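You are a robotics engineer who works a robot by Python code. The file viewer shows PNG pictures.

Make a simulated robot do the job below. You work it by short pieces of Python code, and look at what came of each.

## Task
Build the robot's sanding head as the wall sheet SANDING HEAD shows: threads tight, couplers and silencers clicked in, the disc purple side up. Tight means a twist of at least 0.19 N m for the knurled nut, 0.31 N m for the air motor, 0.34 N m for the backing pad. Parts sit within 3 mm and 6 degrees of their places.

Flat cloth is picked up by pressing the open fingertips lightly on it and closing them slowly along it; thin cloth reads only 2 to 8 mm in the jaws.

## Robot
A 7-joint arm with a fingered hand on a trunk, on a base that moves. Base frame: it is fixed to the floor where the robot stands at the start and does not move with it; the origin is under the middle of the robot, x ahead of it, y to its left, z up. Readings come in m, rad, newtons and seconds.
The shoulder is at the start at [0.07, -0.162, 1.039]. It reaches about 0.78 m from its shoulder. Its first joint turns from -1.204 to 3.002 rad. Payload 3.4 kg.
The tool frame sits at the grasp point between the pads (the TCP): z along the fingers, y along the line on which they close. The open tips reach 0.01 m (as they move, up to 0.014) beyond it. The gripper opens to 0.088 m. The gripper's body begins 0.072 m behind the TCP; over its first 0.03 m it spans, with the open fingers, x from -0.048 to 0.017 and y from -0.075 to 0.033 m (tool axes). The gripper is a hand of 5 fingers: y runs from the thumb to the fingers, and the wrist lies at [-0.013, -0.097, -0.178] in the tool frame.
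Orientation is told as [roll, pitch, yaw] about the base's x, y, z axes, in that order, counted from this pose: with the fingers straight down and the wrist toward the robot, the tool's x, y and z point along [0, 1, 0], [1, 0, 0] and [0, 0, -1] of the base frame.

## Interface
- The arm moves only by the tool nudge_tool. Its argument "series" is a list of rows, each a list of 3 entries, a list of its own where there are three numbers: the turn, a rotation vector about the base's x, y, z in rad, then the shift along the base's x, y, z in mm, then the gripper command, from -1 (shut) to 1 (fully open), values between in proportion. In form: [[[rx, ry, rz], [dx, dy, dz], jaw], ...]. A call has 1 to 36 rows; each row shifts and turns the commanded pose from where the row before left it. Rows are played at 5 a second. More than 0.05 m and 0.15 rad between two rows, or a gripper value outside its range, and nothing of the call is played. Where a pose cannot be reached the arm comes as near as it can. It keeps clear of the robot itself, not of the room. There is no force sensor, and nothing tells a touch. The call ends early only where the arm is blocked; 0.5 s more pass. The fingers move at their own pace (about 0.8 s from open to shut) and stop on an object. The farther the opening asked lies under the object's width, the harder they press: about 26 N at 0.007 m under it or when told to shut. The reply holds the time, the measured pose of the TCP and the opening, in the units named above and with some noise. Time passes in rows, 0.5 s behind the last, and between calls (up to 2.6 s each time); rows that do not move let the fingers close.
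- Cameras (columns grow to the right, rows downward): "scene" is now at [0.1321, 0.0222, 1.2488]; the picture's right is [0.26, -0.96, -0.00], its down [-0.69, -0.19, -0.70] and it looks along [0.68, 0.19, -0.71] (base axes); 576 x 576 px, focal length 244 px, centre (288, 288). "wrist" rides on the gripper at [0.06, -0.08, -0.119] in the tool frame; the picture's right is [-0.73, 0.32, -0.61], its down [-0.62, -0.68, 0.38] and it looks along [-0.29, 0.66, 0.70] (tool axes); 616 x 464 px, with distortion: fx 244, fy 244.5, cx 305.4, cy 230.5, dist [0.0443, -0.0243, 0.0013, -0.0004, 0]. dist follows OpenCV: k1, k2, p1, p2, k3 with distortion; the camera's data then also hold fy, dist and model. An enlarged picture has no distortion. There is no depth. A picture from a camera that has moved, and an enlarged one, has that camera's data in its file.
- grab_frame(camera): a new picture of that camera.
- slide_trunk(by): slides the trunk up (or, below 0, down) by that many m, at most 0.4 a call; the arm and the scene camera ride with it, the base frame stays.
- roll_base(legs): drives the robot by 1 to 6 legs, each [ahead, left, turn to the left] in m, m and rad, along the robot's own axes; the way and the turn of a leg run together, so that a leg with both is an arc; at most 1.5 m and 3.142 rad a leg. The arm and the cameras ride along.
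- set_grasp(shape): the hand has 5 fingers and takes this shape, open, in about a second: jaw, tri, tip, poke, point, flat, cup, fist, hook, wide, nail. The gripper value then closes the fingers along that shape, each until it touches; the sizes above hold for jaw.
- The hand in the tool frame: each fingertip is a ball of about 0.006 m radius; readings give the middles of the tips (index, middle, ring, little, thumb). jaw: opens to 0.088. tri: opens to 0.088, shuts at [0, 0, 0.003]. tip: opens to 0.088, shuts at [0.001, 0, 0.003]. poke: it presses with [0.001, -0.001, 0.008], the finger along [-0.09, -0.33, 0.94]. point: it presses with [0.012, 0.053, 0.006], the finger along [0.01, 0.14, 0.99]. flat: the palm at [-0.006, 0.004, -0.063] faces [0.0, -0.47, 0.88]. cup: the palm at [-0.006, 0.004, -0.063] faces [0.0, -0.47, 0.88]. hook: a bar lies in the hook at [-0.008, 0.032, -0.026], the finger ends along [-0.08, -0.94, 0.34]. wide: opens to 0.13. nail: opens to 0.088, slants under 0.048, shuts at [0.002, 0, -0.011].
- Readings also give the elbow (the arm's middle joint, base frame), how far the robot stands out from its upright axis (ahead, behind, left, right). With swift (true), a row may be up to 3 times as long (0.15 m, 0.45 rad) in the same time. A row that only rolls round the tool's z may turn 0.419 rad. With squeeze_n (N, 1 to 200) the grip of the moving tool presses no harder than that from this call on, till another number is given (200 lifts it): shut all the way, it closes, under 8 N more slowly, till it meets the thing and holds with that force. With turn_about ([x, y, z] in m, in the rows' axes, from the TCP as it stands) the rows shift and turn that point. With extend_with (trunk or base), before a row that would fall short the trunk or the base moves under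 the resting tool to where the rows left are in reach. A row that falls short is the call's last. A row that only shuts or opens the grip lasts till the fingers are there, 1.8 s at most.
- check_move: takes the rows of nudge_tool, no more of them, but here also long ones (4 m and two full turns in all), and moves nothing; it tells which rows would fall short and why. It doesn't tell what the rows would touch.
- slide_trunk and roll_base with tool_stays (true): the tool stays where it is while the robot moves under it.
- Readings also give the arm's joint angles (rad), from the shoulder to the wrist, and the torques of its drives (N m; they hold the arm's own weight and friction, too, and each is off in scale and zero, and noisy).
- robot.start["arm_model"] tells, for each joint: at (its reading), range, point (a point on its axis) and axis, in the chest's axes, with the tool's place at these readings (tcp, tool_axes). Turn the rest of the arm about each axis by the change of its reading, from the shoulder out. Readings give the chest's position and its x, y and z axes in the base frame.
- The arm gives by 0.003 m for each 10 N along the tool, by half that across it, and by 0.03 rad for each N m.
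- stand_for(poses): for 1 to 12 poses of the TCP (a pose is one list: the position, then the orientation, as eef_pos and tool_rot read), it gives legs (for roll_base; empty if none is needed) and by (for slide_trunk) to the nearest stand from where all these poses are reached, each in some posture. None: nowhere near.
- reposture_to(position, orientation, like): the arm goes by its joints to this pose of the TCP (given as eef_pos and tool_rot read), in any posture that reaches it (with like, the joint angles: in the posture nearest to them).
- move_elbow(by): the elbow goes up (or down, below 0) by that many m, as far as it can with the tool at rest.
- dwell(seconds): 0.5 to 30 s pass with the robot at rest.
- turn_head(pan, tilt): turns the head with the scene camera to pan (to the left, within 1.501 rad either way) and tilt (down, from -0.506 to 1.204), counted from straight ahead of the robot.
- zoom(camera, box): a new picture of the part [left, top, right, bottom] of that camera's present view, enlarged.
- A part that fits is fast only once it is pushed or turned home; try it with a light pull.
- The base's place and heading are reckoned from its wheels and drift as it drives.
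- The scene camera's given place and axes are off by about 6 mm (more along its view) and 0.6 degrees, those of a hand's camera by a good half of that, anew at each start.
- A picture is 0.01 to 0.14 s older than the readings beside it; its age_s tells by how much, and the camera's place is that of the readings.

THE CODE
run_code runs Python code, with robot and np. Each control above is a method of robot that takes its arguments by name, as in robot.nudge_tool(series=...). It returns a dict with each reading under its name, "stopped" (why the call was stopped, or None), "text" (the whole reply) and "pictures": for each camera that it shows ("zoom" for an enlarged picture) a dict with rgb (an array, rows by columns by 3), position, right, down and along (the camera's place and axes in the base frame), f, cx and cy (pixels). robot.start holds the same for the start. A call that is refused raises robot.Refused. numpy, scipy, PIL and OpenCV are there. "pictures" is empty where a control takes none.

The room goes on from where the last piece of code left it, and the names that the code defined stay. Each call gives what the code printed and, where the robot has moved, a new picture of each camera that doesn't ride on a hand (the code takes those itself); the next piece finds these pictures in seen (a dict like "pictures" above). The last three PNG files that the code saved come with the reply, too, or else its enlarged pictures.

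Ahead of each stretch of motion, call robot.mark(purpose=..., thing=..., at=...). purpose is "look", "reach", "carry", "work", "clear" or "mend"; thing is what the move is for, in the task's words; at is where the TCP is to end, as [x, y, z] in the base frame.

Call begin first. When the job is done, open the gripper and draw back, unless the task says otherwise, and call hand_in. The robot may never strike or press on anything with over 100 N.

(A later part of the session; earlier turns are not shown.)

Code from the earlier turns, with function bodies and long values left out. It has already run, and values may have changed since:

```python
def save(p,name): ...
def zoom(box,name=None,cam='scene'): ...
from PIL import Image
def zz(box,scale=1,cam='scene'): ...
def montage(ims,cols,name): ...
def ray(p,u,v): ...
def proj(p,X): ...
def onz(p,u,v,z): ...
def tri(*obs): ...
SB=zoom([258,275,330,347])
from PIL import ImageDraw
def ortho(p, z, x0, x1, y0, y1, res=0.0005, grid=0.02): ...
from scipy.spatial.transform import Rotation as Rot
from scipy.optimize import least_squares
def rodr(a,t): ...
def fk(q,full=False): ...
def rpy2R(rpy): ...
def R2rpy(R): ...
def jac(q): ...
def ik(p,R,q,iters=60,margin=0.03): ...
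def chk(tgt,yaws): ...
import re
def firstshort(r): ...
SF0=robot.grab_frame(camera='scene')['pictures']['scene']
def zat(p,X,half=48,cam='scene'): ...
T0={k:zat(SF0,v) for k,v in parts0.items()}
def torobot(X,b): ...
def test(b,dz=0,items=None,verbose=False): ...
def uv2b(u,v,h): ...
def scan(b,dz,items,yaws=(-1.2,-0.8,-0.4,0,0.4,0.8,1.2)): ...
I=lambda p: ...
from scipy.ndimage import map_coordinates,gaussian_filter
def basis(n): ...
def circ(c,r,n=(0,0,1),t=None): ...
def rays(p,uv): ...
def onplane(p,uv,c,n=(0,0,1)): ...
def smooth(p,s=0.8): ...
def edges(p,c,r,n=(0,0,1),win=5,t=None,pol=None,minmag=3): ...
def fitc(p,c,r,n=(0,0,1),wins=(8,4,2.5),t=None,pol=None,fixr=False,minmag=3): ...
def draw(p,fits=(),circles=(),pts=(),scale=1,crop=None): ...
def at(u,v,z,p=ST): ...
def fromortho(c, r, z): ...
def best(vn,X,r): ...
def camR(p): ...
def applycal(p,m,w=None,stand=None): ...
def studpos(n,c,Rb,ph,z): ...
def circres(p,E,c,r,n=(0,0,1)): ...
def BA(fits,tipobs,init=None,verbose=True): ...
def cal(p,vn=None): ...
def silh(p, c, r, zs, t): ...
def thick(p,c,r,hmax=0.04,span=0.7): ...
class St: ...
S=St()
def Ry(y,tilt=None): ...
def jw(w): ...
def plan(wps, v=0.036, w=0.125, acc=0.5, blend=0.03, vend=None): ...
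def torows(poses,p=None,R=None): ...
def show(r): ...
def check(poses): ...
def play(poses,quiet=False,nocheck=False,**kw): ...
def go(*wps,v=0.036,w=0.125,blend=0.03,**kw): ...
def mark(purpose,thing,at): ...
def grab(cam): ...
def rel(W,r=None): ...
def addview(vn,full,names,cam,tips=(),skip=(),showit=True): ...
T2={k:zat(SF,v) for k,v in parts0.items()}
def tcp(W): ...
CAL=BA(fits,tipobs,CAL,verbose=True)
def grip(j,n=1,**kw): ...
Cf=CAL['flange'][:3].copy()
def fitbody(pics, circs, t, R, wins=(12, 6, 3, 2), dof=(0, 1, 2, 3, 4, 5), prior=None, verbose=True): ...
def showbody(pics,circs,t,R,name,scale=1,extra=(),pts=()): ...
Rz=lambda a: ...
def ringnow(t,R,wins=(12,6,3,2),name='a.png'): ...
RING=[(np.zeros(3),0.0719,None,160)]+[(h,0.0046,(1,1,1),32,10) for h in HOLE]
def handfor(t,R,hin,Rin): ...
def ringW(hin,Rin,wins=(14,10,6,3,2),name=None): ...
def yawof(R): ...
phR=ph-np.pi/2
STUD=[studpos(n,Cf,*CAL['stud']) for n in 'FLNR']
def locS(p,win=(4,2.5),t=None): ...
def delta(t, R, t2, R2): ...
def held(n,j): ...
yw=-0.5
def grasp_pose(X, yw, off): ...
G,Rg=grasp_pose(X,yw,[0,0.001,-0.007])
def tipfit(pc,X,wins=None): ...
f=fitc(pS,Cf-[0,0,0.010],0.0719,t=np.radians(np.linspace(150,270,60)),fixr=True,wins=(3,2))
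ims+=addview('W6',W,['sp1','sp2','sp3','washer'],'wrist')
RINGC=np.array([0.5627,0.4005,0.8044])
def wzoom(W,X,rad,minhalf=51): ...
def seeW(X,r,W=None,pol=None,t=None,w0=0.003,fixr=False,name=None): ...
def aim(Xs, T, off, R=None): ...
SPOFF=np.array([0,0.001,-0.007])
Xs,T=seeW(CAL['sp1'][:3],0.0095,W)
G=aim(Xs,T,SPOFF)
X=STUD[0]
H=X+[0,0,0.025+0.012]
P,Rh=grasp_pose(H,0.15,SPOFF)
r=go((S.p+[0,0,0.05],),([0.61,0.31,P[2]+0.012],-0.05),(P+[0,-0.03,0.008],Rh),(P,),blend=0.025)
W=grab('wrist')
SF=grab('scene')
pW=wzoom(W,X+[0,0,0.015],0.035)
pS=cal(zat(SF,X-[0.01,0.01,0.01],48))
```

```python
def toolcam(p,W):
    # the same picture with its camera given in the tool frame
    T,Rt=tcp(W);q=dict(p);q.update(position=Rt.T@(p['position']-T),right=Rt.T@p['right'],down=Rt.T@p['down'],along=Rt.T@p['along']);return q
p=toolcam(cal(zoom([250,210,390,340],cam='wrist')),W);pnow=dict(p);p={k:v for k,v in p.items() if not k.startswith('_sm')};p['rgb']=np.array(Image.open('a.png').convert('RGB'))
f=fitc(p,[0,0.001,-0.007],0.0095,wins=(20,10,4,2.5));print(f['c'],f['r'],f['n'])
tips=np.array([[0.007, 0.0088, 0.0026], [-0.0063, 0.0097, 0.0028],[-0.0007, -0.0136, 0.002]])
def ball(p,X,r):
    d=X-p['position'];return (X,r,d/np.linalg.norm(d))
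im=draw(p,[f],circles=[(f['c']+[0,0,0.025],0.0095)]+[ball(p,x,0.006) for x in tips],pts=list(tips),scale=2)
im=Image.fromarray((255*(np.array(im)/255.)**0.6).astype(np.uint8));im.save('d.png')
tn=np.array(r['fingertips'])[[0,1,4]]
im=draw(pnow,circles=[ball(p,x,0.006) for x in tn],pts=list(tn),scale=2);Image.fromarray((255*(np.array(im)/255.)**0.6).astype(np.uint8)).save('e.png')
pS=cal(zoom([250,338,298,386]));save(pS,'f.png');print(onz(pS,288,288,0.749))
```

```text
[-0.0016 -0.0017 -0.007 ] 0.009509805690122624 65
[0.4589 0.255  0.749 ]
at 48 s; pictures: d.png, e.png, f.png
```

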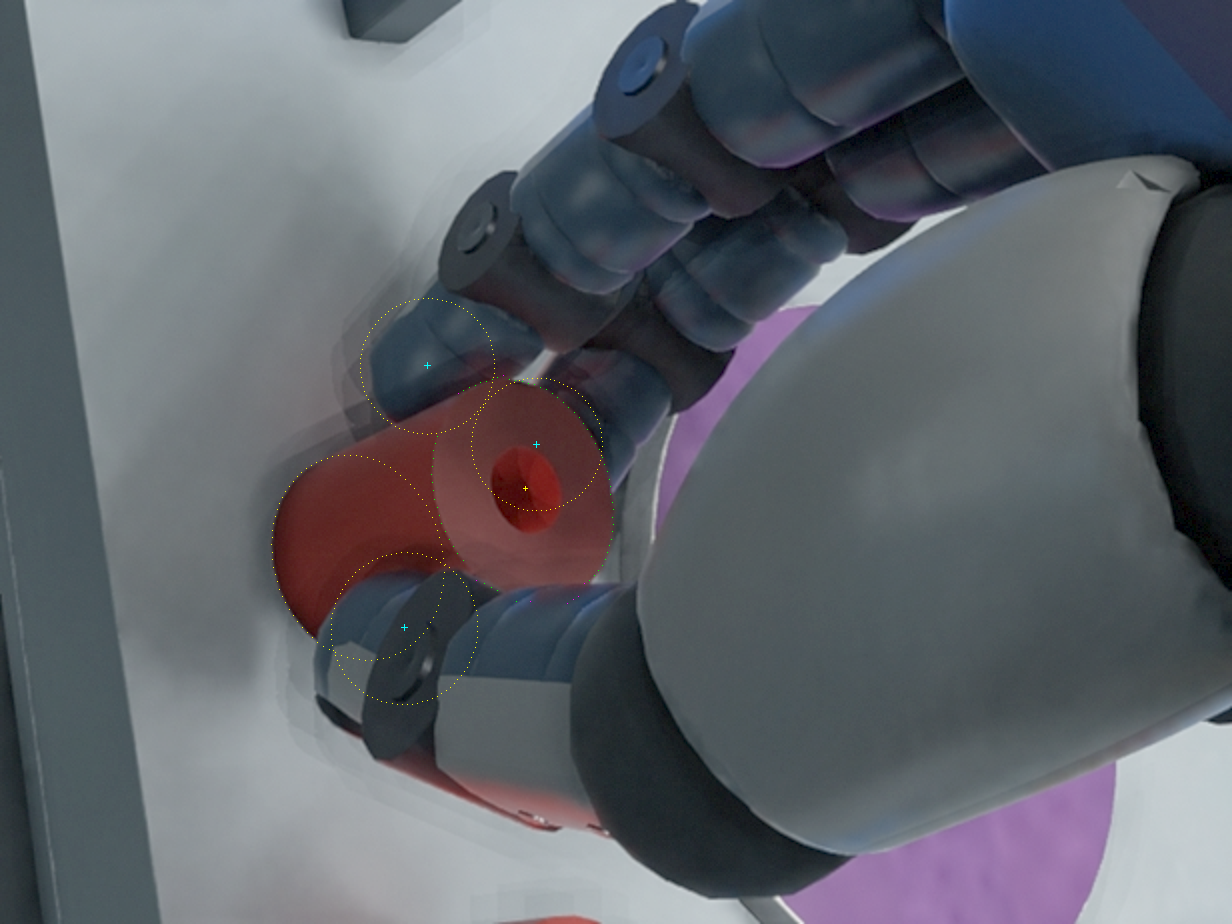

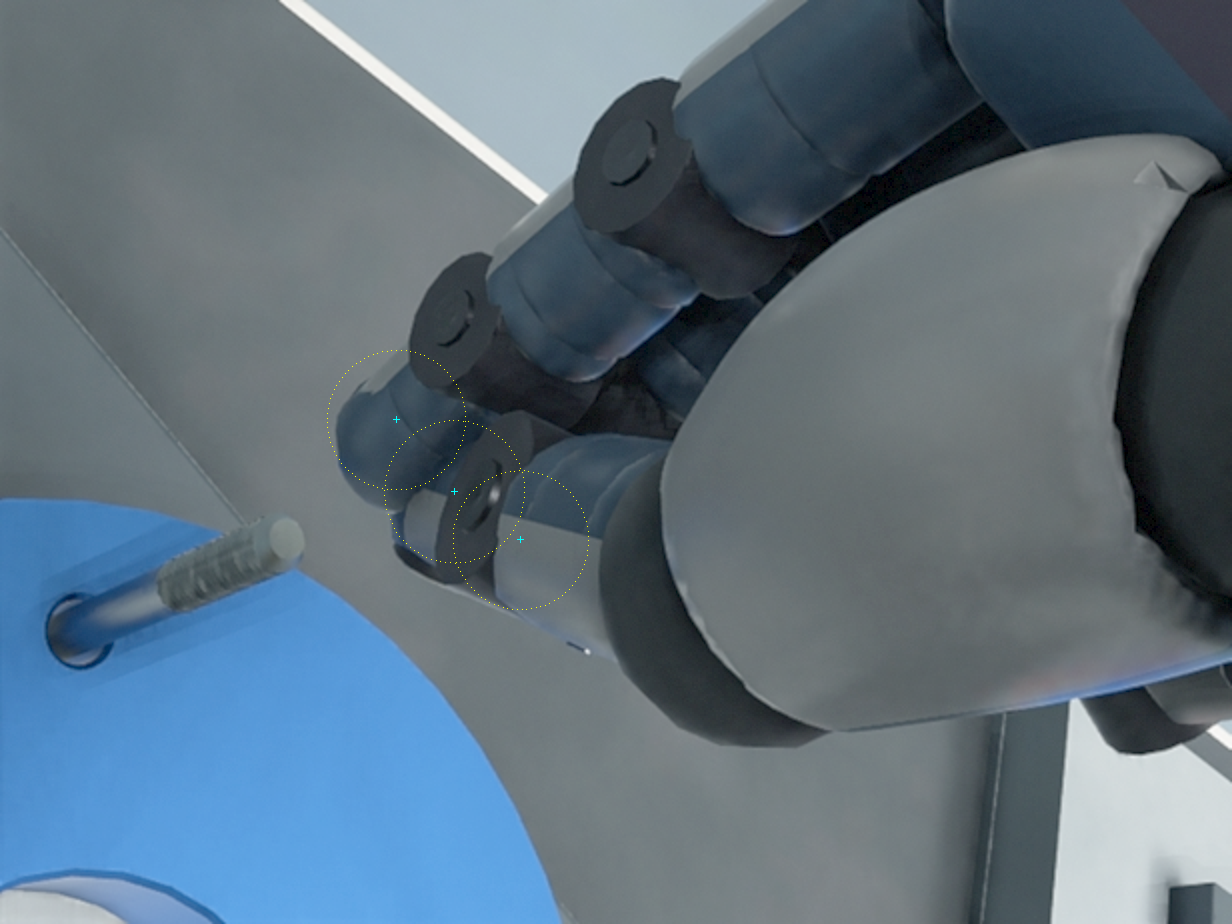

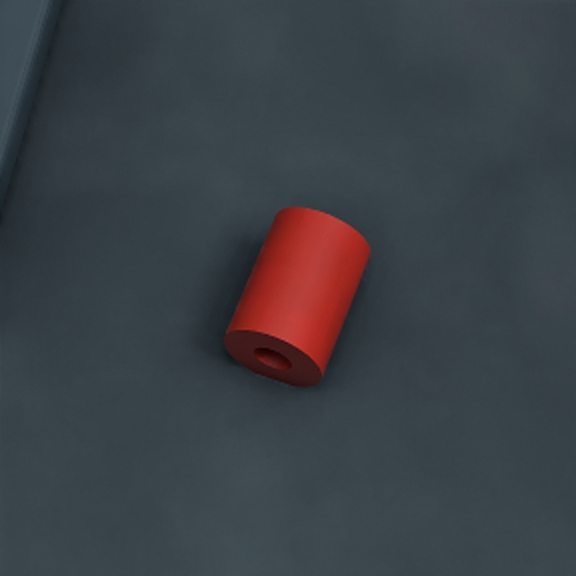

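```python
def onx(p,u,v,x): return onplane(p,np.array([[u,v]]),[x,0,0],[1,0,0])[0]
for nm,(u,v),x in (('index DIP',(478,228),0.014),('index PIP',(642,68),0.0145),('thumb IP',(415,668),0.0068),('index tip vis',(428,372),0.007),('thumb tip vis',(385,645),-0.0007)):
    print(nm,onx(p,u/2,v/2,x),onx(p,u/2,v/2,x-0.001))
for nm,(u,v),x in (('index DIP',(453,318),0.0144),('index PIP',(630,152),0.0148),('thumb IP',(485,498),0.008),('index tip vis',(398,440),0.0074),('thumb tip vis',(455,520),0.0006)):
    print('shut',nm,onx(pnow,u/2,v/2,x))
pS=cal(zat(SF,S.p+[0,0,0.015],24));T,Rt=tcp(W)
im=draw(pS,pts=list(tn@Rt.T+T),scale=1.6);Image.fromarray((255*(np.array(im)/255.)**0.6).astype(np.uint8)).save('a.png')
pS=cal(zoom([250,338,298,386]))
# table height from its front-left corner in the two stands
print(tri((cal(SF0,'S0'),78,348),(cal(SF),85.5,445)))
zc=0.7387+0.0095
A=onz(pS,273,358,zc);B=onz(pS,322,232,zc);print(A,B,np.linalg.norm(A-B),np.degrees(np.arctan2(*(B-A)[1::-1])))
```

```text
index DIP [ 0.014   0.0133 -0.0111] [ 0.013   0.0153 -0.0087]
index PIP [ 0.0145  0.0222 -0.0289] [ 0.0135  0.0245 -0.0269]
thumb IP [ 0.0068 -0.0258 -0.017 ] [ 0.0058 -0.0248 -0.015 ]
index tip vis [0.007  0.0077 0.0018] [0.006  0.0094 0.0041]
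thumb tip vis [-0.0007 -0.0148  0.004 ] [-0.0017 -0.0138  0.006 ]
shut index DIP [ 0.0144  0.0011 -0.0152]
shut index PIP [ 0.0148  0.0098 -0.033 ]
shut thumb IP [ 0.008  -0.013  -0.0194]
shut index tip vis [ 0.0074 -0.0005  0.0007]
shut thumb tip vis [ 0.0006 -0.0048 -0.0016]
(array([0.2936, 0.5807, 0.7346]), [9.917796173099462e-05, 9.917796173086533e-05])
[0.4459 0.2567 0.7482] [0.4704 0.2497 0.7482] 0.02547896713571997 -15.775499819906582
at 48 s; pictures: a.png
```

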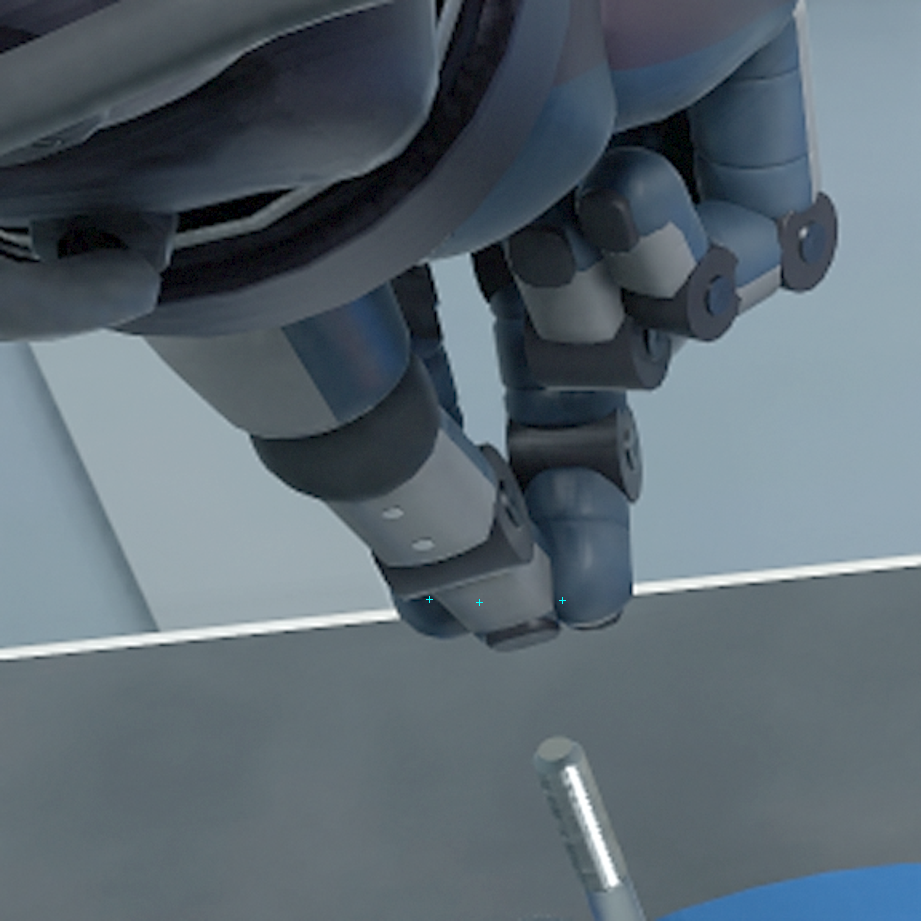

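```python
X=CAL['sp2'][:3];yw=-0.5
G,Rg=grasp_pose(X,yw,SPOFF)
mark('reach','red spacer 2',G)
go(([0.59,0.30,0.872],-0.2,jw(0.030)),(G+[0,0,0.04],Rg,jw(0.038)),v=0.034,blend=0.025)
Xs,T=seeW(X,0.0095)
SPOFF=np.array([0,-0.001,-0.009])
G=aim(Xs,T,SPOFF);print(G)
r=play(plan([(G,)],v=0.02)+[(G,S.R,-1)],squeeze_n=5);print(r['fingertips'])
def gam(im,g=0.65): return Image.fromarray((255*(np.array(im)/255.)**g).astype(np.uint8))
def handpic():
    W=grab('wrist');return toolcam(cal(zoom([245,225,365,325],cam='wrist')),W)
p1=handpic();f=fitc(p1,SPOFF,0.0095,wins=(20,10,4,2.5));print(f['c'],f['r'],f['n'])
SF=grab('scene');pS=cal(zat(SF,S.p,30))
montage([gam(draw(p1,[f],circles=[(f['c']+[0,0,0.025],0.0095)])),gam(I(pS))],2,'a.png')
```

```text
t 51.1 pos [0.5572 0.1745 0.8161] rot [0.003, 0.005, -0.496] w 0.0365 | err mm [ 0.8 -1.3 -0.6] mrad [5. 3. 4.] stopped None
   q [2.117, 0.422, -2.429, 2.171, -1.962, 1.274, -0.654] tq [8.03, -1.73, 4.2, -0.69, -0.42, 0.42, -0.01] chest z 1.0389
  seen off mm [-1.3  1.1  0. ] r 0.00939 n 86 rms 0.21
[0.556  0.1768 0.7761]
t 54.0 pos [0.557  0.1759 0.776 ] rot [0.003, 0.005, -0.496] w 0.0112 | err mm [ 1.  -0.9 -0.1] mrad [5. 3. 4.] stopped None
   q [2.002, 0.394, -2.456, 2.136, -2.063, 1.271, -0.579] tq [8.7, -1.02, 4.06, -0.55, -0.31, 0.39, -0.03] chest z 1.0389
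[[0.0074, 0.012, 0.0046], [-0.0075, 0.0099, 0.0039], [-0.0211, -0.0058, -0.0487], [-0.0309, -0.007, -0.0539], [-0.0004, -0.0134, 0.0022]]
[ 0.0003 -0.0019 -0.009 ] 0.00925642240473987 63
at 54 s; pictures: scene, a.png
```

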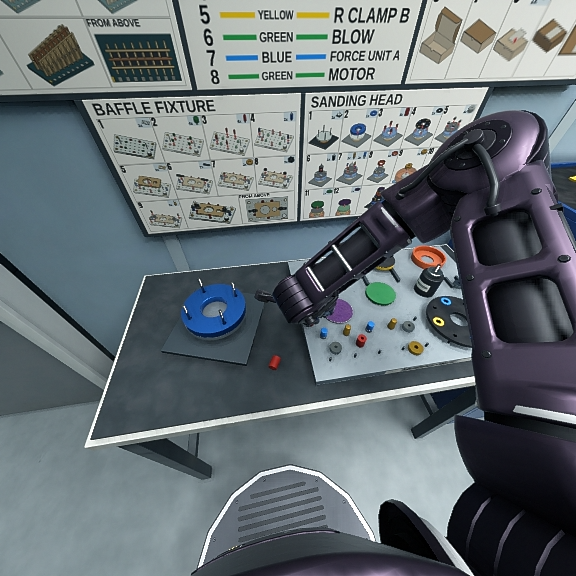

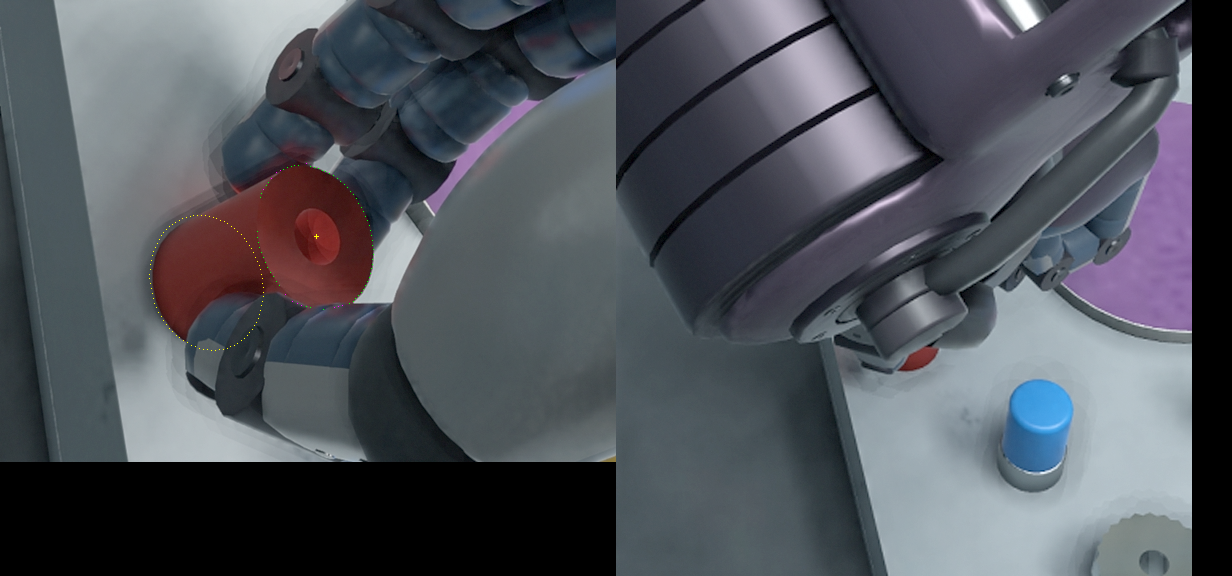

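```python
def cylE(p,t,R,r,h,win,pol=None,n=24,z0=0.1,z1=0.9):
    # edge points on the two outline lines of a cylinder hanging from t along -R z
    a=R[:,2];out=[];im=smooth(p)
    v=p['position']-t;v-=a*(v@a);D=np.linalg.norm(v);v/=D;w=np.cross(a,v);cs=r/D;sn=np.sqrt(1-cs*cs)
    for sg in (1,-1):
        d=cs*v+sg*sn*w;X=t+r*d-np.outer(np.linspace(z0,z1,n)*h,a);uv=proj(p,X);tg=uv[-1]-uv[0];nr=np.array([tg[1],-tg[0]]);nr/=np.linalg.norm(nr)
        if (proj(p,X[0]+1e-3*d)[0]-uv[0])@nr<0:nr=-nr
        s=np.arange(-win-.5,win+.51,0.5);P=uv[:,None]+s[None,:,None]*nr
        V=np.stack([map_coordinates(im[...,k],[P[...,1],P[...,0]],order=1,mode='nearest') for k in range(3)],-1);G=V[:,2:]-V[:,:-2]
        g=np.linalg.norm(G,axis=2) if pol is None else G@(np.array(pol,float)/np.linalg.norm(pol))
        k=g.argmax(1);i=np.arange(n);ok=(k>0)&(k<g.shape[1]-1)&(g[i,k]>2.5)
        k=np.clip(k,1,g.shape[1]-2);a_,b_,c_=g[i,k-1],g[i,k],g[i,k+1];dd=0.5*(a_-c_)/np.where(a_-2*b_+c_==0,-1,a_-2*b_+c_)
        out.append((uv+(s[1:-1][k]+0.5*np.clip(dd,-1,1))[:,None]*nr)[ok])
    return np.vstack(out)
def cylres(p,E,t,R,r):
    d=rays(p,E);n=np.cross(d,R[:,2]);n/=np.linalg.norm(n,axis=1)[:,None];return (np.abs(n@(t-p['position']))-r)*p['f']/np.linalg.norm(t-p['position'])
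def fitrev(pics,M,t,R,wins=(12,6,3,2),sig=(0.01,0.01,0.01,0.3,0.3),name=None,verbose=True,scale=1,ret=False):
    # body of revolution. M: list of ('c',z,r,pol,'all'|'near'|'far') and ('s',ztop,h,r,pol)
    t=np.array(t,float);R=R.copy();t0=t.copy();n0=R[:,2].copy()
    for w in wins:
        obs=[]
        for p in pics:
            for m in M:
                if m[0]=='c':
                    c=t+m[1]*R[:,2];a,b,_=basis(R[:,2]);v=p['position']-c;az=np.arctan2(v@b,v@a);k=p['f']/np.linalg.norm(v)
                    tt={'all':np.linspace(0,2*np.pi,64,endpoint=False),'near':az+np.linspace(-1.4,1.4,40),'far':az+np.pi+np.linspace(-1.4,1.4,40)}[m[4]]
                    ww=w*min(1,k/6000)**0.5
                    E=edges(p,c,m[2],R[:,2],min(max(2,ww),max(2,0.6*m[2]*k)),tt,m[3],2.5)
                else:
                    k=p['f']/np.linalg.norm(p['position']-t);E=cylE(p,t+m[1]*R[:,2],R,m[3],m[2],max(2,w*min(1,k/6000)**0.5),m[4])
                if len(E):obs.append((p,m,E))
        pose=lambda x:(t+x[:3],Rot.from_rotvec(np.r_[x[3:],0]).as_matrix()@R)
        def parts(x):
            t1,R1=pose(x);return [circres(p,E,t1+m[1]*R1[:,2],m[2],R1[:,2]) if m[0]=='c' else cylres(p,E,t1,R1,m[3]) for p,m,E in obs]
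        def f(x):
            t1,R1=pose(x);return np.concatenate(parts(x)+[np.r_[t1-t0,(R1[:,2]-n0)[:2]]/sig])
        s=least_squares(f,np.zeros(5),loss='cauchy',f_scale=max(0.7,w/5),x_scale=[1e-3]*3+[2e-2]*2);rs=parts(s.x);t,R=pose(s.x)
    res=np.concatenate(rs);inl=np.abs(res)<1.5
    if verbose:print('  fit t',t,'tilt deg',np.round(np.degrees(R[:2,2]),2),'rms',round(float(np.sqrt(np.mean(res[inl]**2))),2),'n',inl.sum(),'/',len(res))
    if name or ret:
        ims=[]
        for p in pics:
            fs=[dict(E=E[np.abs(r)<1.5],Eo=E[np.abs(r)>=1.5],uv=proj(p,t)[0]) for (q,m,E),r in zip(obs,rs) if q is p]
            ims.append(gam(draw(p,fs,circles=[(t+m[1]*R[:,2],m[2],R[:,2]) for m in M if m[0]=='c'],scale=scale),0.8))
        if name:montage(ims,2,name)
        if ret:return t,R,ims
    return t,R
UP=np.diag([1.,-1,-1])
RED=(-1,0.6,0.6)
SPM=[('c',0,0.00945,None,'all'),('c',0,0.0036,None,'all'),('c',-0.025,0.00945,RED,'near'),('s',0,0.025,0.00945,RED)]
hs,Hs=fitrev([p1],SPM,f['c'],UP)
mark('carry','red spacer 2',[STUD[0][0],STUD[0][1],0.821])
r=go((S.p+[0,0,0.007],),v=0.004);print(r['fingertips'])
hs,Hs=fitrev([handpic()],SPM,hs,Hs,wins=(25,12,6,3,2),name='a.png',scale=1.5)
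```

```text
fit t [-0.0005 -0.0009 -0.0076] tilt deg [0.54 1.09] rms 0.53 n 164 / 167
t 55.5 pos [0.5566 0.1767 0.7826] rot [0.005, 0.005, -0.496] w 0.0117 | err mm [ 0.6 -0.1 -0.5] mrad [7. 2. 4.] stopped None
   q [2.018, 0.4, -2.449, 2.143, -2.047, 1.274, -0.59] tq [8.51, -1.27, 4.12, -0.65, -0.35, 0.43, 0.01] chest z 1.0389
[[0.0073, 0.01, 0.0034], [-0.0064, 0.0106, 0.0024], [-0.0208, -0.0034, -0.0538], [-0.0311, -0.0049, -0.0582], [-0.0006, -0.0141, 0.0034]]
  fit t [-0.0002 -0.0015 -0.0079] tilt deg [ 2.45 -0.66] rms 0.48 n 161 / 163
at 56 s; pictures: scene, a.png
```

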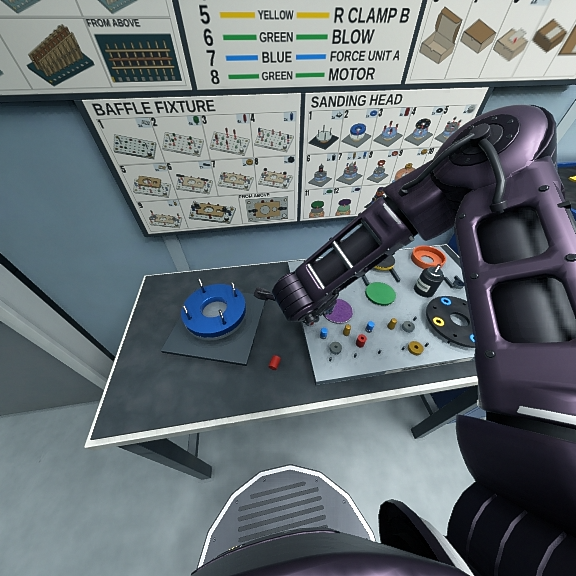

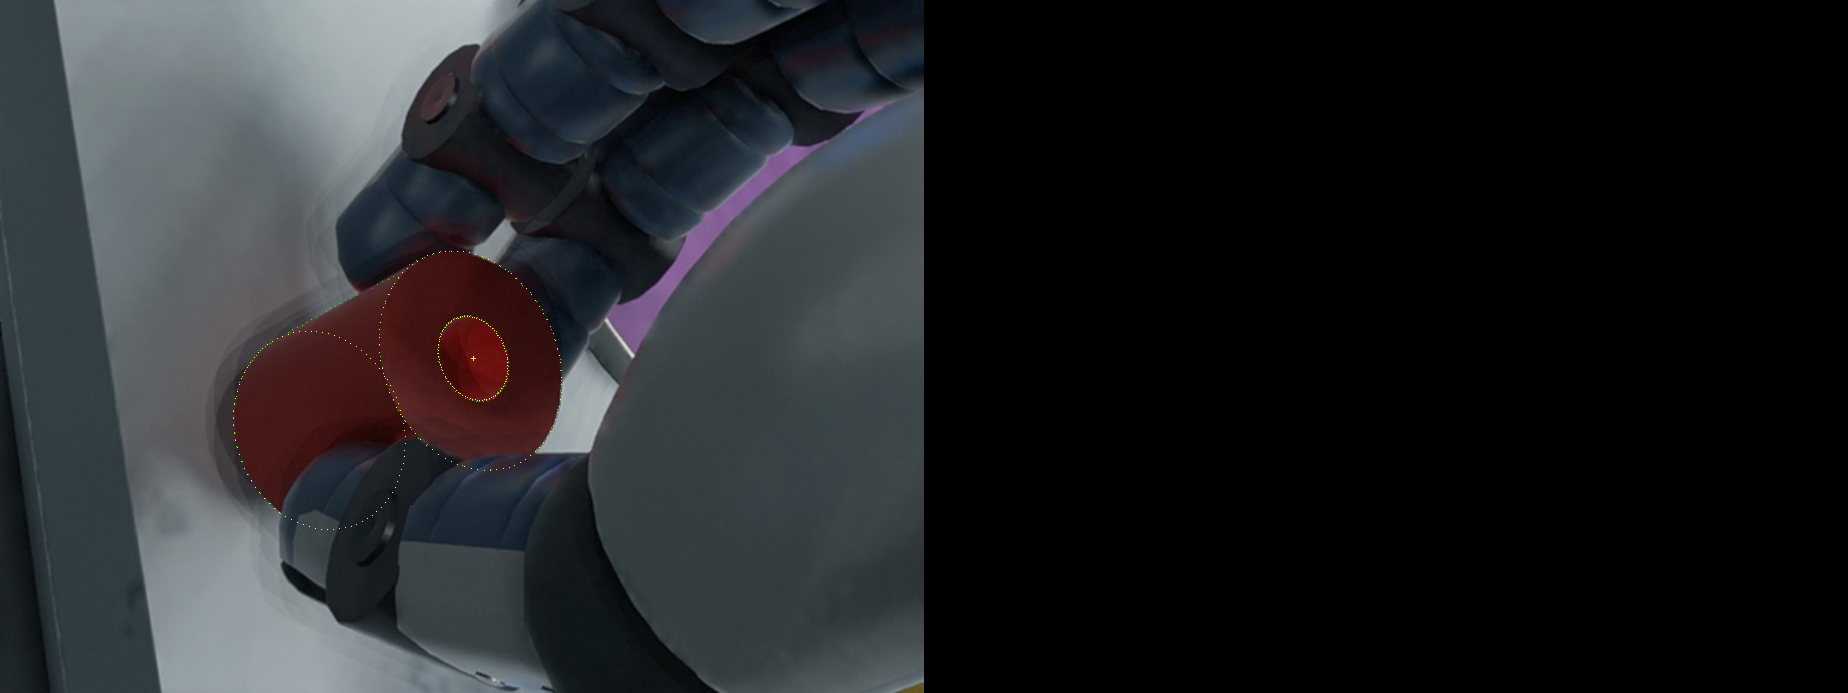

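```python
r=go((S.p+[0,0.004,0.025],),([0.565,0.25,0.85],-0.3),v=0.018,w=0.06);print(r['fingertips'])
hs,Hs=fitrev([handpic()],SPM,hs,Hs,wins=(25,12,6,3,2),name='a.png',scale=1.2)
```

```text
t 57.6 pos [0.5653 0.2505 0.849 ] rot [-0.001, 0.002, -0.302] w 0.0116 | err mm [ 0.3  0.5 -1. ] mrad [-0.  2. -2.] stopped None
   q [2.14, 0.29, -2.302, 2.042, -1.862, 1.236, -0.86] tq [8.11, -0.44, 4.53, -1.56, -0.49, 0.29, 0.07] chest z 1.0384
[[0.0073, 0.01, 0.0034], [-0.0064, 0.0106, 0.0024], [-0.0208, -0.0034, -0.0538], [-0.0311, -0.0049, -0.0582], [-0.0006, -0.0141, 0.0034]]
  fit t [-0.0004 -0.0014 -0.0077] tilt deg [ 1.44 -0.36] rms 0.33 n 168 / 168
at 58 s; pictures: scene, a.png
```

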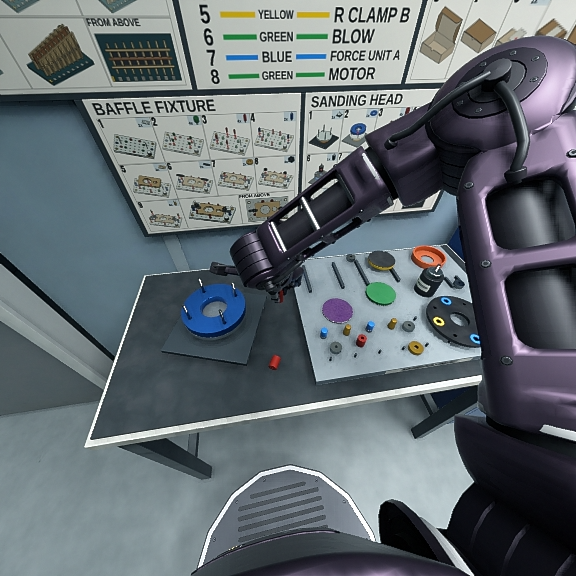

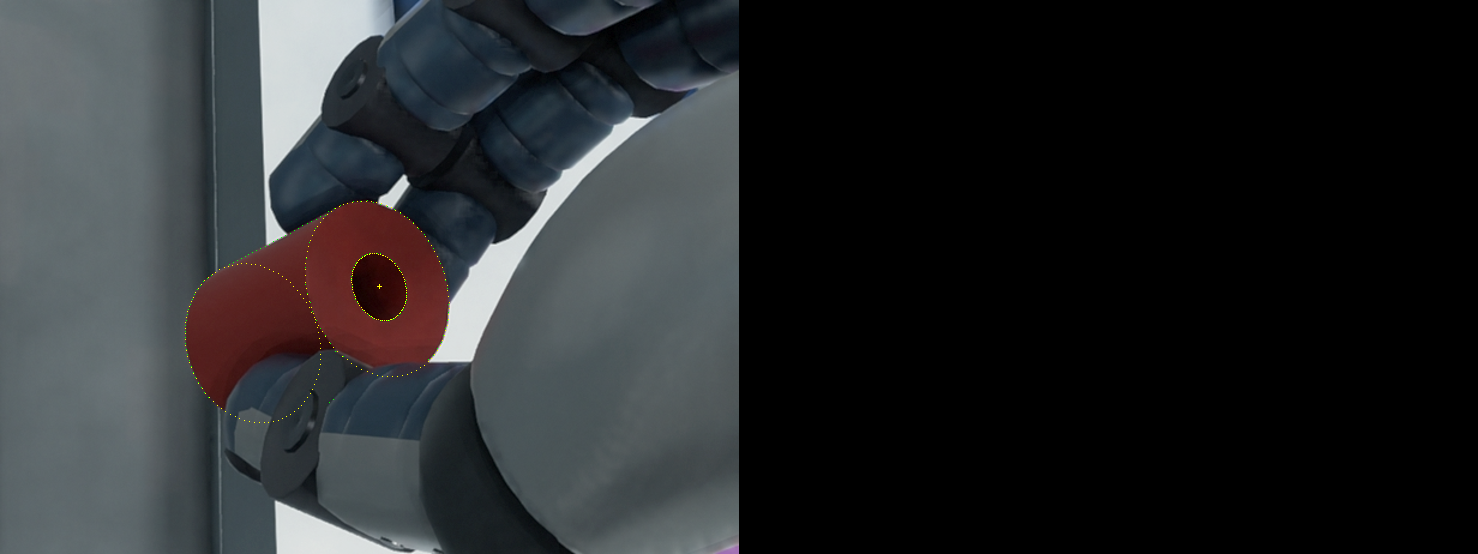

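```python
def upright(h,n,X,yw):
    # hand pose that holds a part (point h, axis n in the tool frame) upright with h at X
    R=Ry(yw);a=R@n;R=Rot.from_rotvec(np.cross(a,[0,0,1])/max(1e-9,np.linalg.norm(np.cross(a,[0,0,1])))*np.arccos(np.clip(a[2],-1,1))).as_matrix()@R
    return np.array(X)-R@h,R
def shifted(p,d):q=dict(p);q['position']=p['position']+d;return q
def locate(cam,refs,ctr,rad,dof=(0,1,2),name=None,R=None):
    # shift of the camera that puts the known circles (world) on their picture
    full=grab(cam);p=wzoom(full,ctr,rad) if cam=='wrist' else cal(zat(full,ctr,max(48,rad*244/np.linalg.norm(ctr-full['position'])*1.35)))
    t,R_=fitbody([p],refs,np.zeros(3),np.eye(3),wins=(9,5,3,2),dof=dof,verbose=False)
    if name:showbody([shifted(p,-t)],refs,np.zeros(3),np.eye(3),name)
    return full,-t
RINGREF=[(RINGC,0.0720,None,200)]
def hover_measure(M,h,H,X,refs,ctr,rad=0.075,name='b.png',wins=(16,8,4,2.5),usescene=True,r_=0.03):
    W,dW=locate('wrist',refs,ctr,rad);SF,dS=locate('scene',refs,ctr,rad,dof=(0,1))
    T,Rt=tcp(W);T=T+dW;print('  cam shifts mm: wrist',np.round(dW*1000,1),'scene',np.round(dS*1000,1),' true-cmd',np.round((T-S.p)*1000,1))
    t=T+Rt@h;R=Rt@H
    pW=shifted(wzoom(W,(t+X)/2-dW,r_),dW);pS=shifted(cal(zat(SF,(t+X)/2,40)),dS)
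    t1,R1=fitrev([pW],M,t,R,wins=wins)
    t2,R2,ims=fitrev([pW,pS] if usescene else [pW],M,t1,R1,wins=(8,4,2.5),ret=True,scale=1.2)
    for im,p in zip(ims,(pW,pS)):
        d=ImageDraw.Draw(im)
        for u,v in (proj(p,circ(X,0.002))+.5)*1.2-.5:d.point((u,v),fill=(0,255,255))
    montage(ims,2,name)
    return t2,R2,Rt.T@(t2-T),Rt.T@R2
X=STUD[0];P,Rh=upright(hs,Hs[:,2],X+[0,0,0.025+0.010],0.15)
r=go(([0.585,0.32,P[2]+0.008],-0.05),(P+[-0.003,-0.025,0.006],Rh),(P,),v=0.024,w=0.08,blend=0.02)
t,R,hs,Hs=hover_measure(SPM,hs,Hs,X,RINGREF,RINGC)
print('bottom - tip mm',np.round((t-0.025*R[:,2]-X)*1000,2),hs)
```

```text
t 60.7 pos [0.6083 0.4381 0.8788] rot [0.026, 0.006, 0.148] w 0.0111 | err mm [ 0.3  1.4 -0.1] mrad [ 1. -0. -2.] stopped None
   q [1.948, -0.023, -2.049, 1.382, -1.773, 1.101, -1.532] tq [10.13, 2.14, 5.04, -2.4, -0.51, 0.01, -0.02] chest z 1.0383
  cam shifts mm: wrist [ 1.8 -0.2  0.1] scene [-0.2 -0.1 -0. ]  true-cmd [ 1.4  0.1 -0.4]
  fit t [0.6085 0.4365 0.8863] tilt deg [0.71 0.31] rms 0.33 n 169 / 173
  fit t [0.6085 0.4365 0.8863] tilt deg [0.75 0.28] rms 0.35 n 295 / 302
bottom - tip mm [1.43 0.43 9.62] [ 0.     -0.0009 -0.0077]
at 61 s; pictures: scene, b.png
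```

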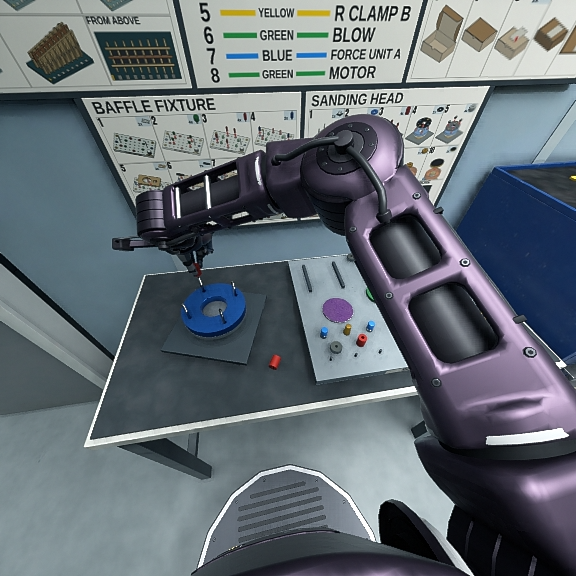

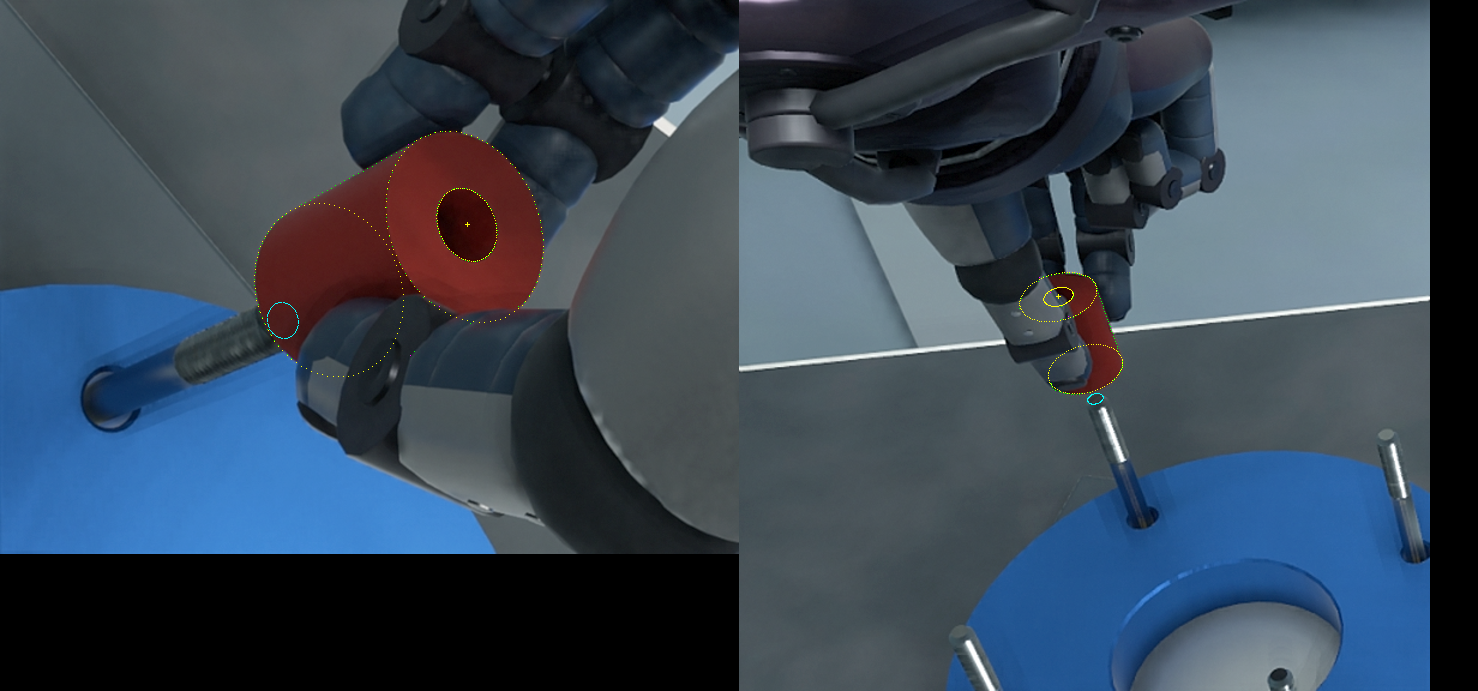

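```python
def enter(t,R,X,L,depth,v=0.005):
    # bottom centre (L under t) onto X, axis upright; then down
    b=t-L*R[:,2];Rn=Rot.from_rotvec(np.cross(R[:,2],[0,0,1])).as_matrix()
    gap=b[2]-X[2];P=np.r_[X[:2],X[2]+min(gap,0.005)]+Rn@(S.p-b);Rh=Rn@S.R
    return go((P,Rh),(P-[0,0,min(gap,0.005)+depth],),v=v,blend=0.001)
r=enter(t,R,X,0.025,0.005)
h0=hs.copy();t,R,hs,Hs=hover_measure(SPM,hs,Hs,X,RINGREF,RINGC)
print('bottom - tip mm',np.round((t-0.025*R[:,2]-X)*1000,2),'moved in hand',np.round((hs-h0)*1000,1))
```

```text
t 62.1 pos [0.6072 0.4345 0.8647] rot [0.025, -0.002, 0.148] w 0.0111 | err mm [ 0.9 -1.7  0.4] mrad [-4.  5. -2.] stopped None
   q [1.929, -0.024, -2.068, 1.407, -1.812, 1.089, -1.489] tq [9.74, 1.11, 4.95, -2.75, -0.5, 0.0, -0.03] chest z 1.0383
  cam shifts mm: wrist [ 0.5 -0.7  0.2] scene [-0.1 -0.2 -0. ]  true-cmd [ 1.1 -1.2  0.3]
  fit t [0.6066 0.4347 0.8723] tilt deg [ 0.23 -0.07] rms 0.33 n 168 / 170
  fit t [0.6066 0.4347 0.8723] tilt deg [ 0.29 -0.12] rms 0.38 n 294 / 297
bottom - tip mm [-0.29 -1.17 -4.37] moved in hand [-0.1  0.   0. ]
at 62 s; pictures: scene, b.png
```

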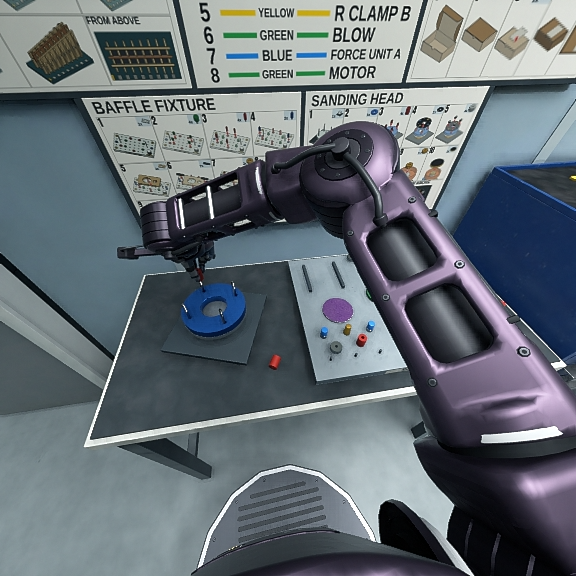

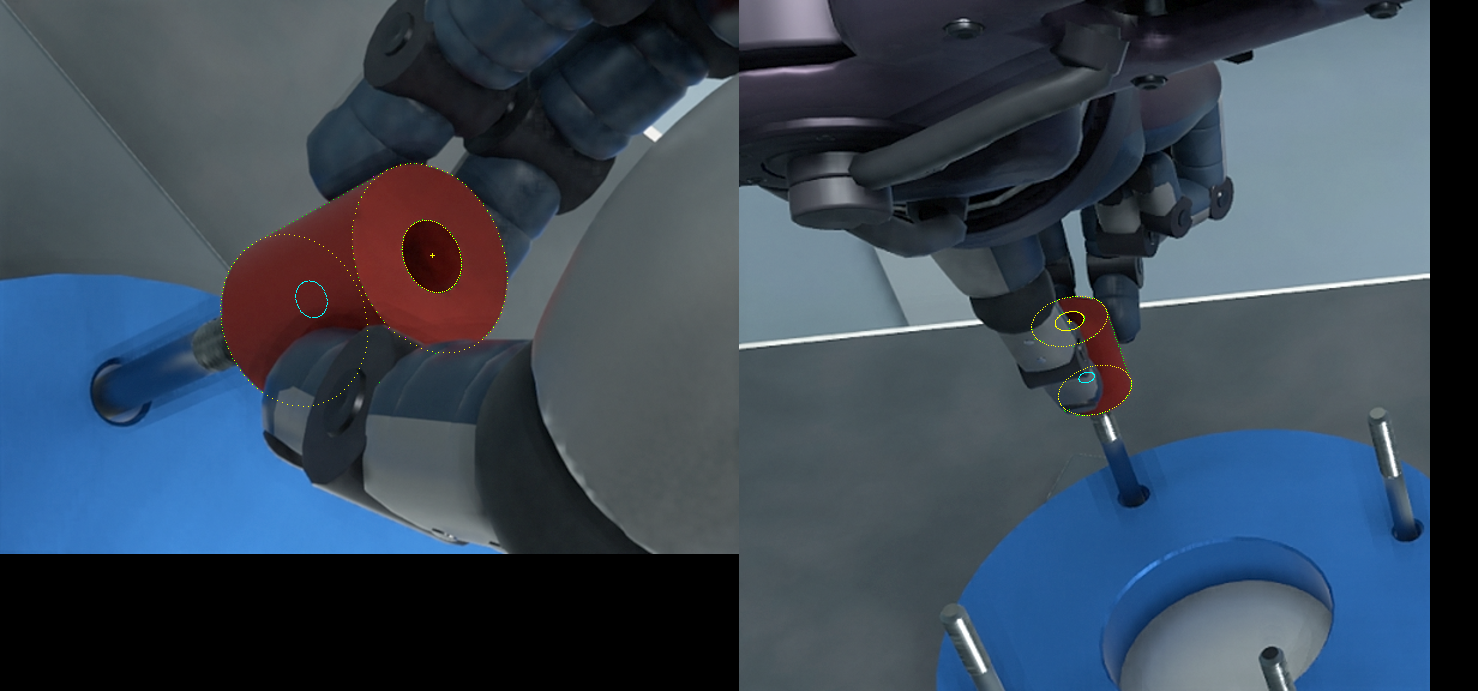

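```python
r=go((S.p+[0.0002,0.0008,-(t[2]-0.025-0.8044)+0.0004],),v=0.010)
h0=hs.copy();t,R,hs,Hs=hover_measure(SPM,hs,Hs,X,RINGREF,RINGC,usescene=False)
print('bottom',t-0.025*R[:,2],'moved in hand',np.round((hs-h0)*1000,1))
montage([I(T2['left']),I(T2['mid']),I(T2['motor']),I(T2['plate'])],2,'a.png')
```

```text
t 63.8 pos [0.6065 0.4362 0.8219] rot [0.035, -0.01, 0.15] w 0.011 | err mm [-0.  -0.8  0.1] mrad [ 7. -1. -0.] stopped None
   q [1.812, -0.024, -2.066, 1.403, -1.953, 1.087, -1.419] tq [9.26, 0.51, 4.7, -1.81, -0.37, -0.05, -0.02] chest z 1.0392
  cam shifts mm: wrist [ 0.4 -1.6  1.3] scene [-0.1 -0.1 -0. ]  true-cmd [ 0.6 -1.2  0.2]
  fit t [0.6064 0.4353 0.8298] tilt deg [-0.15 -0.12] rms 0.45 n 150 / 163
  fit t [0.6064 0.4353 0.8298] tilt deg [-0.15 -0.13] rms 0.46 n 150 / 162
bottom [0.6065 0.4353 0.8048] moved in hand [-0.1  0.1 -0.1]
at 64 s; pictures: scene, b.png, a.png
```

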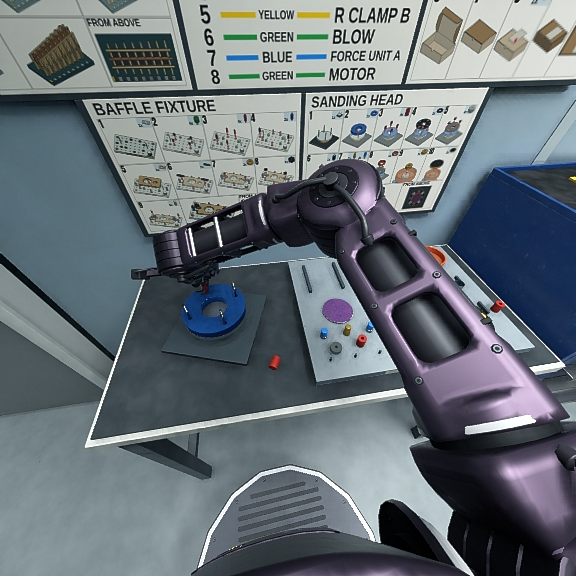

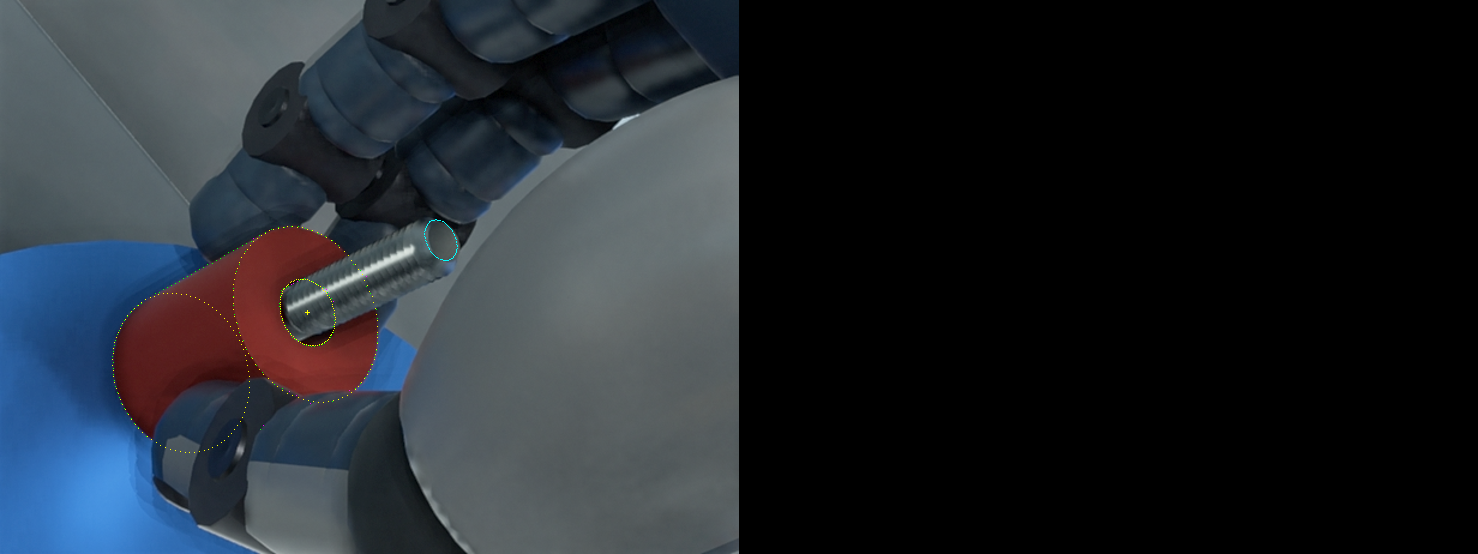

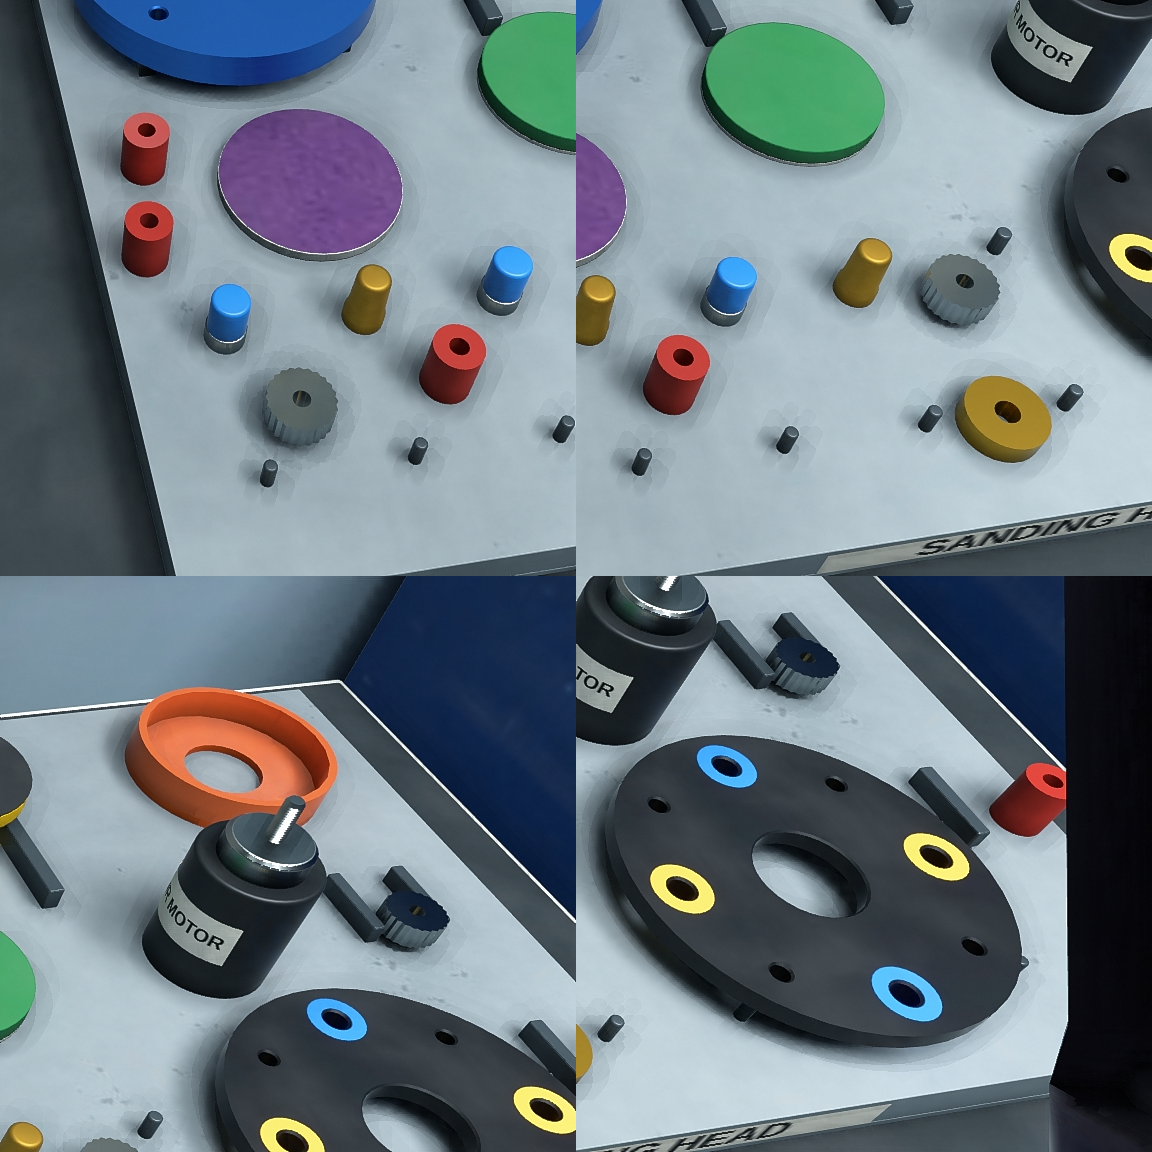

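```python
def fullpt(p,uv,full,vn):  # helper: pixel in tile -> ray
    return (cal(p,vn),*uv)
L2=cal(T2['left'],'S2');M2=cal(T2['mid'],'S2');O2=cal(T2['motor'],'S2');P2=cal(T2['plate'],'S2')
SBc=cal(SB,'S0')
ims=[I(T0['left']),I(T0['mid']),I(T0['motor']),I(T0['pad'])];montage(ims,2,'a.png')
def feas(X,off,yaws,via=([0.60,0.33,0.885],0.0)):
    out=[]
    for y in yaws:
        G,Rg=grasp_pose(X,y,off)
        t=check(plan([(S.p+[0,0,0.06],),via,(G+[0,0,0.06],Rg),(G,)],v=0.045))
        out.append('%.1f'%y if t is None else '(%.1f: %s)'%(y,re.search(r'\(row \d+: ([^;]*;[^;]*);',t).group(1)[:60].replace('(1 is at the shoulder)','')))
    print(out)
feas(CAL['sp3'][:3],SPOFF,(-1.35,-0.9,-0.4,0.2,0.6,1.0,1.4))
feas(CAL['sp4'][:3],SPOFF,(-1.4,-1.1,-0.8,-0.5,-0.2))
```

```text
['(-1.4: joint 3, 6 at its end ; short by 0.01 )', '(-0.9: joint 3, 6 at its end ; short by 0.006)', '-0.4', '0.2', '0.6', '(1.0: joint 7 at its end ; short by 0.009 m )', '(1.4: joint 7 at its end ; short by 0.014 m )']
['(-1.4: joint 3, 6 at its end ; short by 0.044)', '-1.1', '-0.8', '-0.5', '-0.2']
at 64 s; pictures: scene, a.png
```

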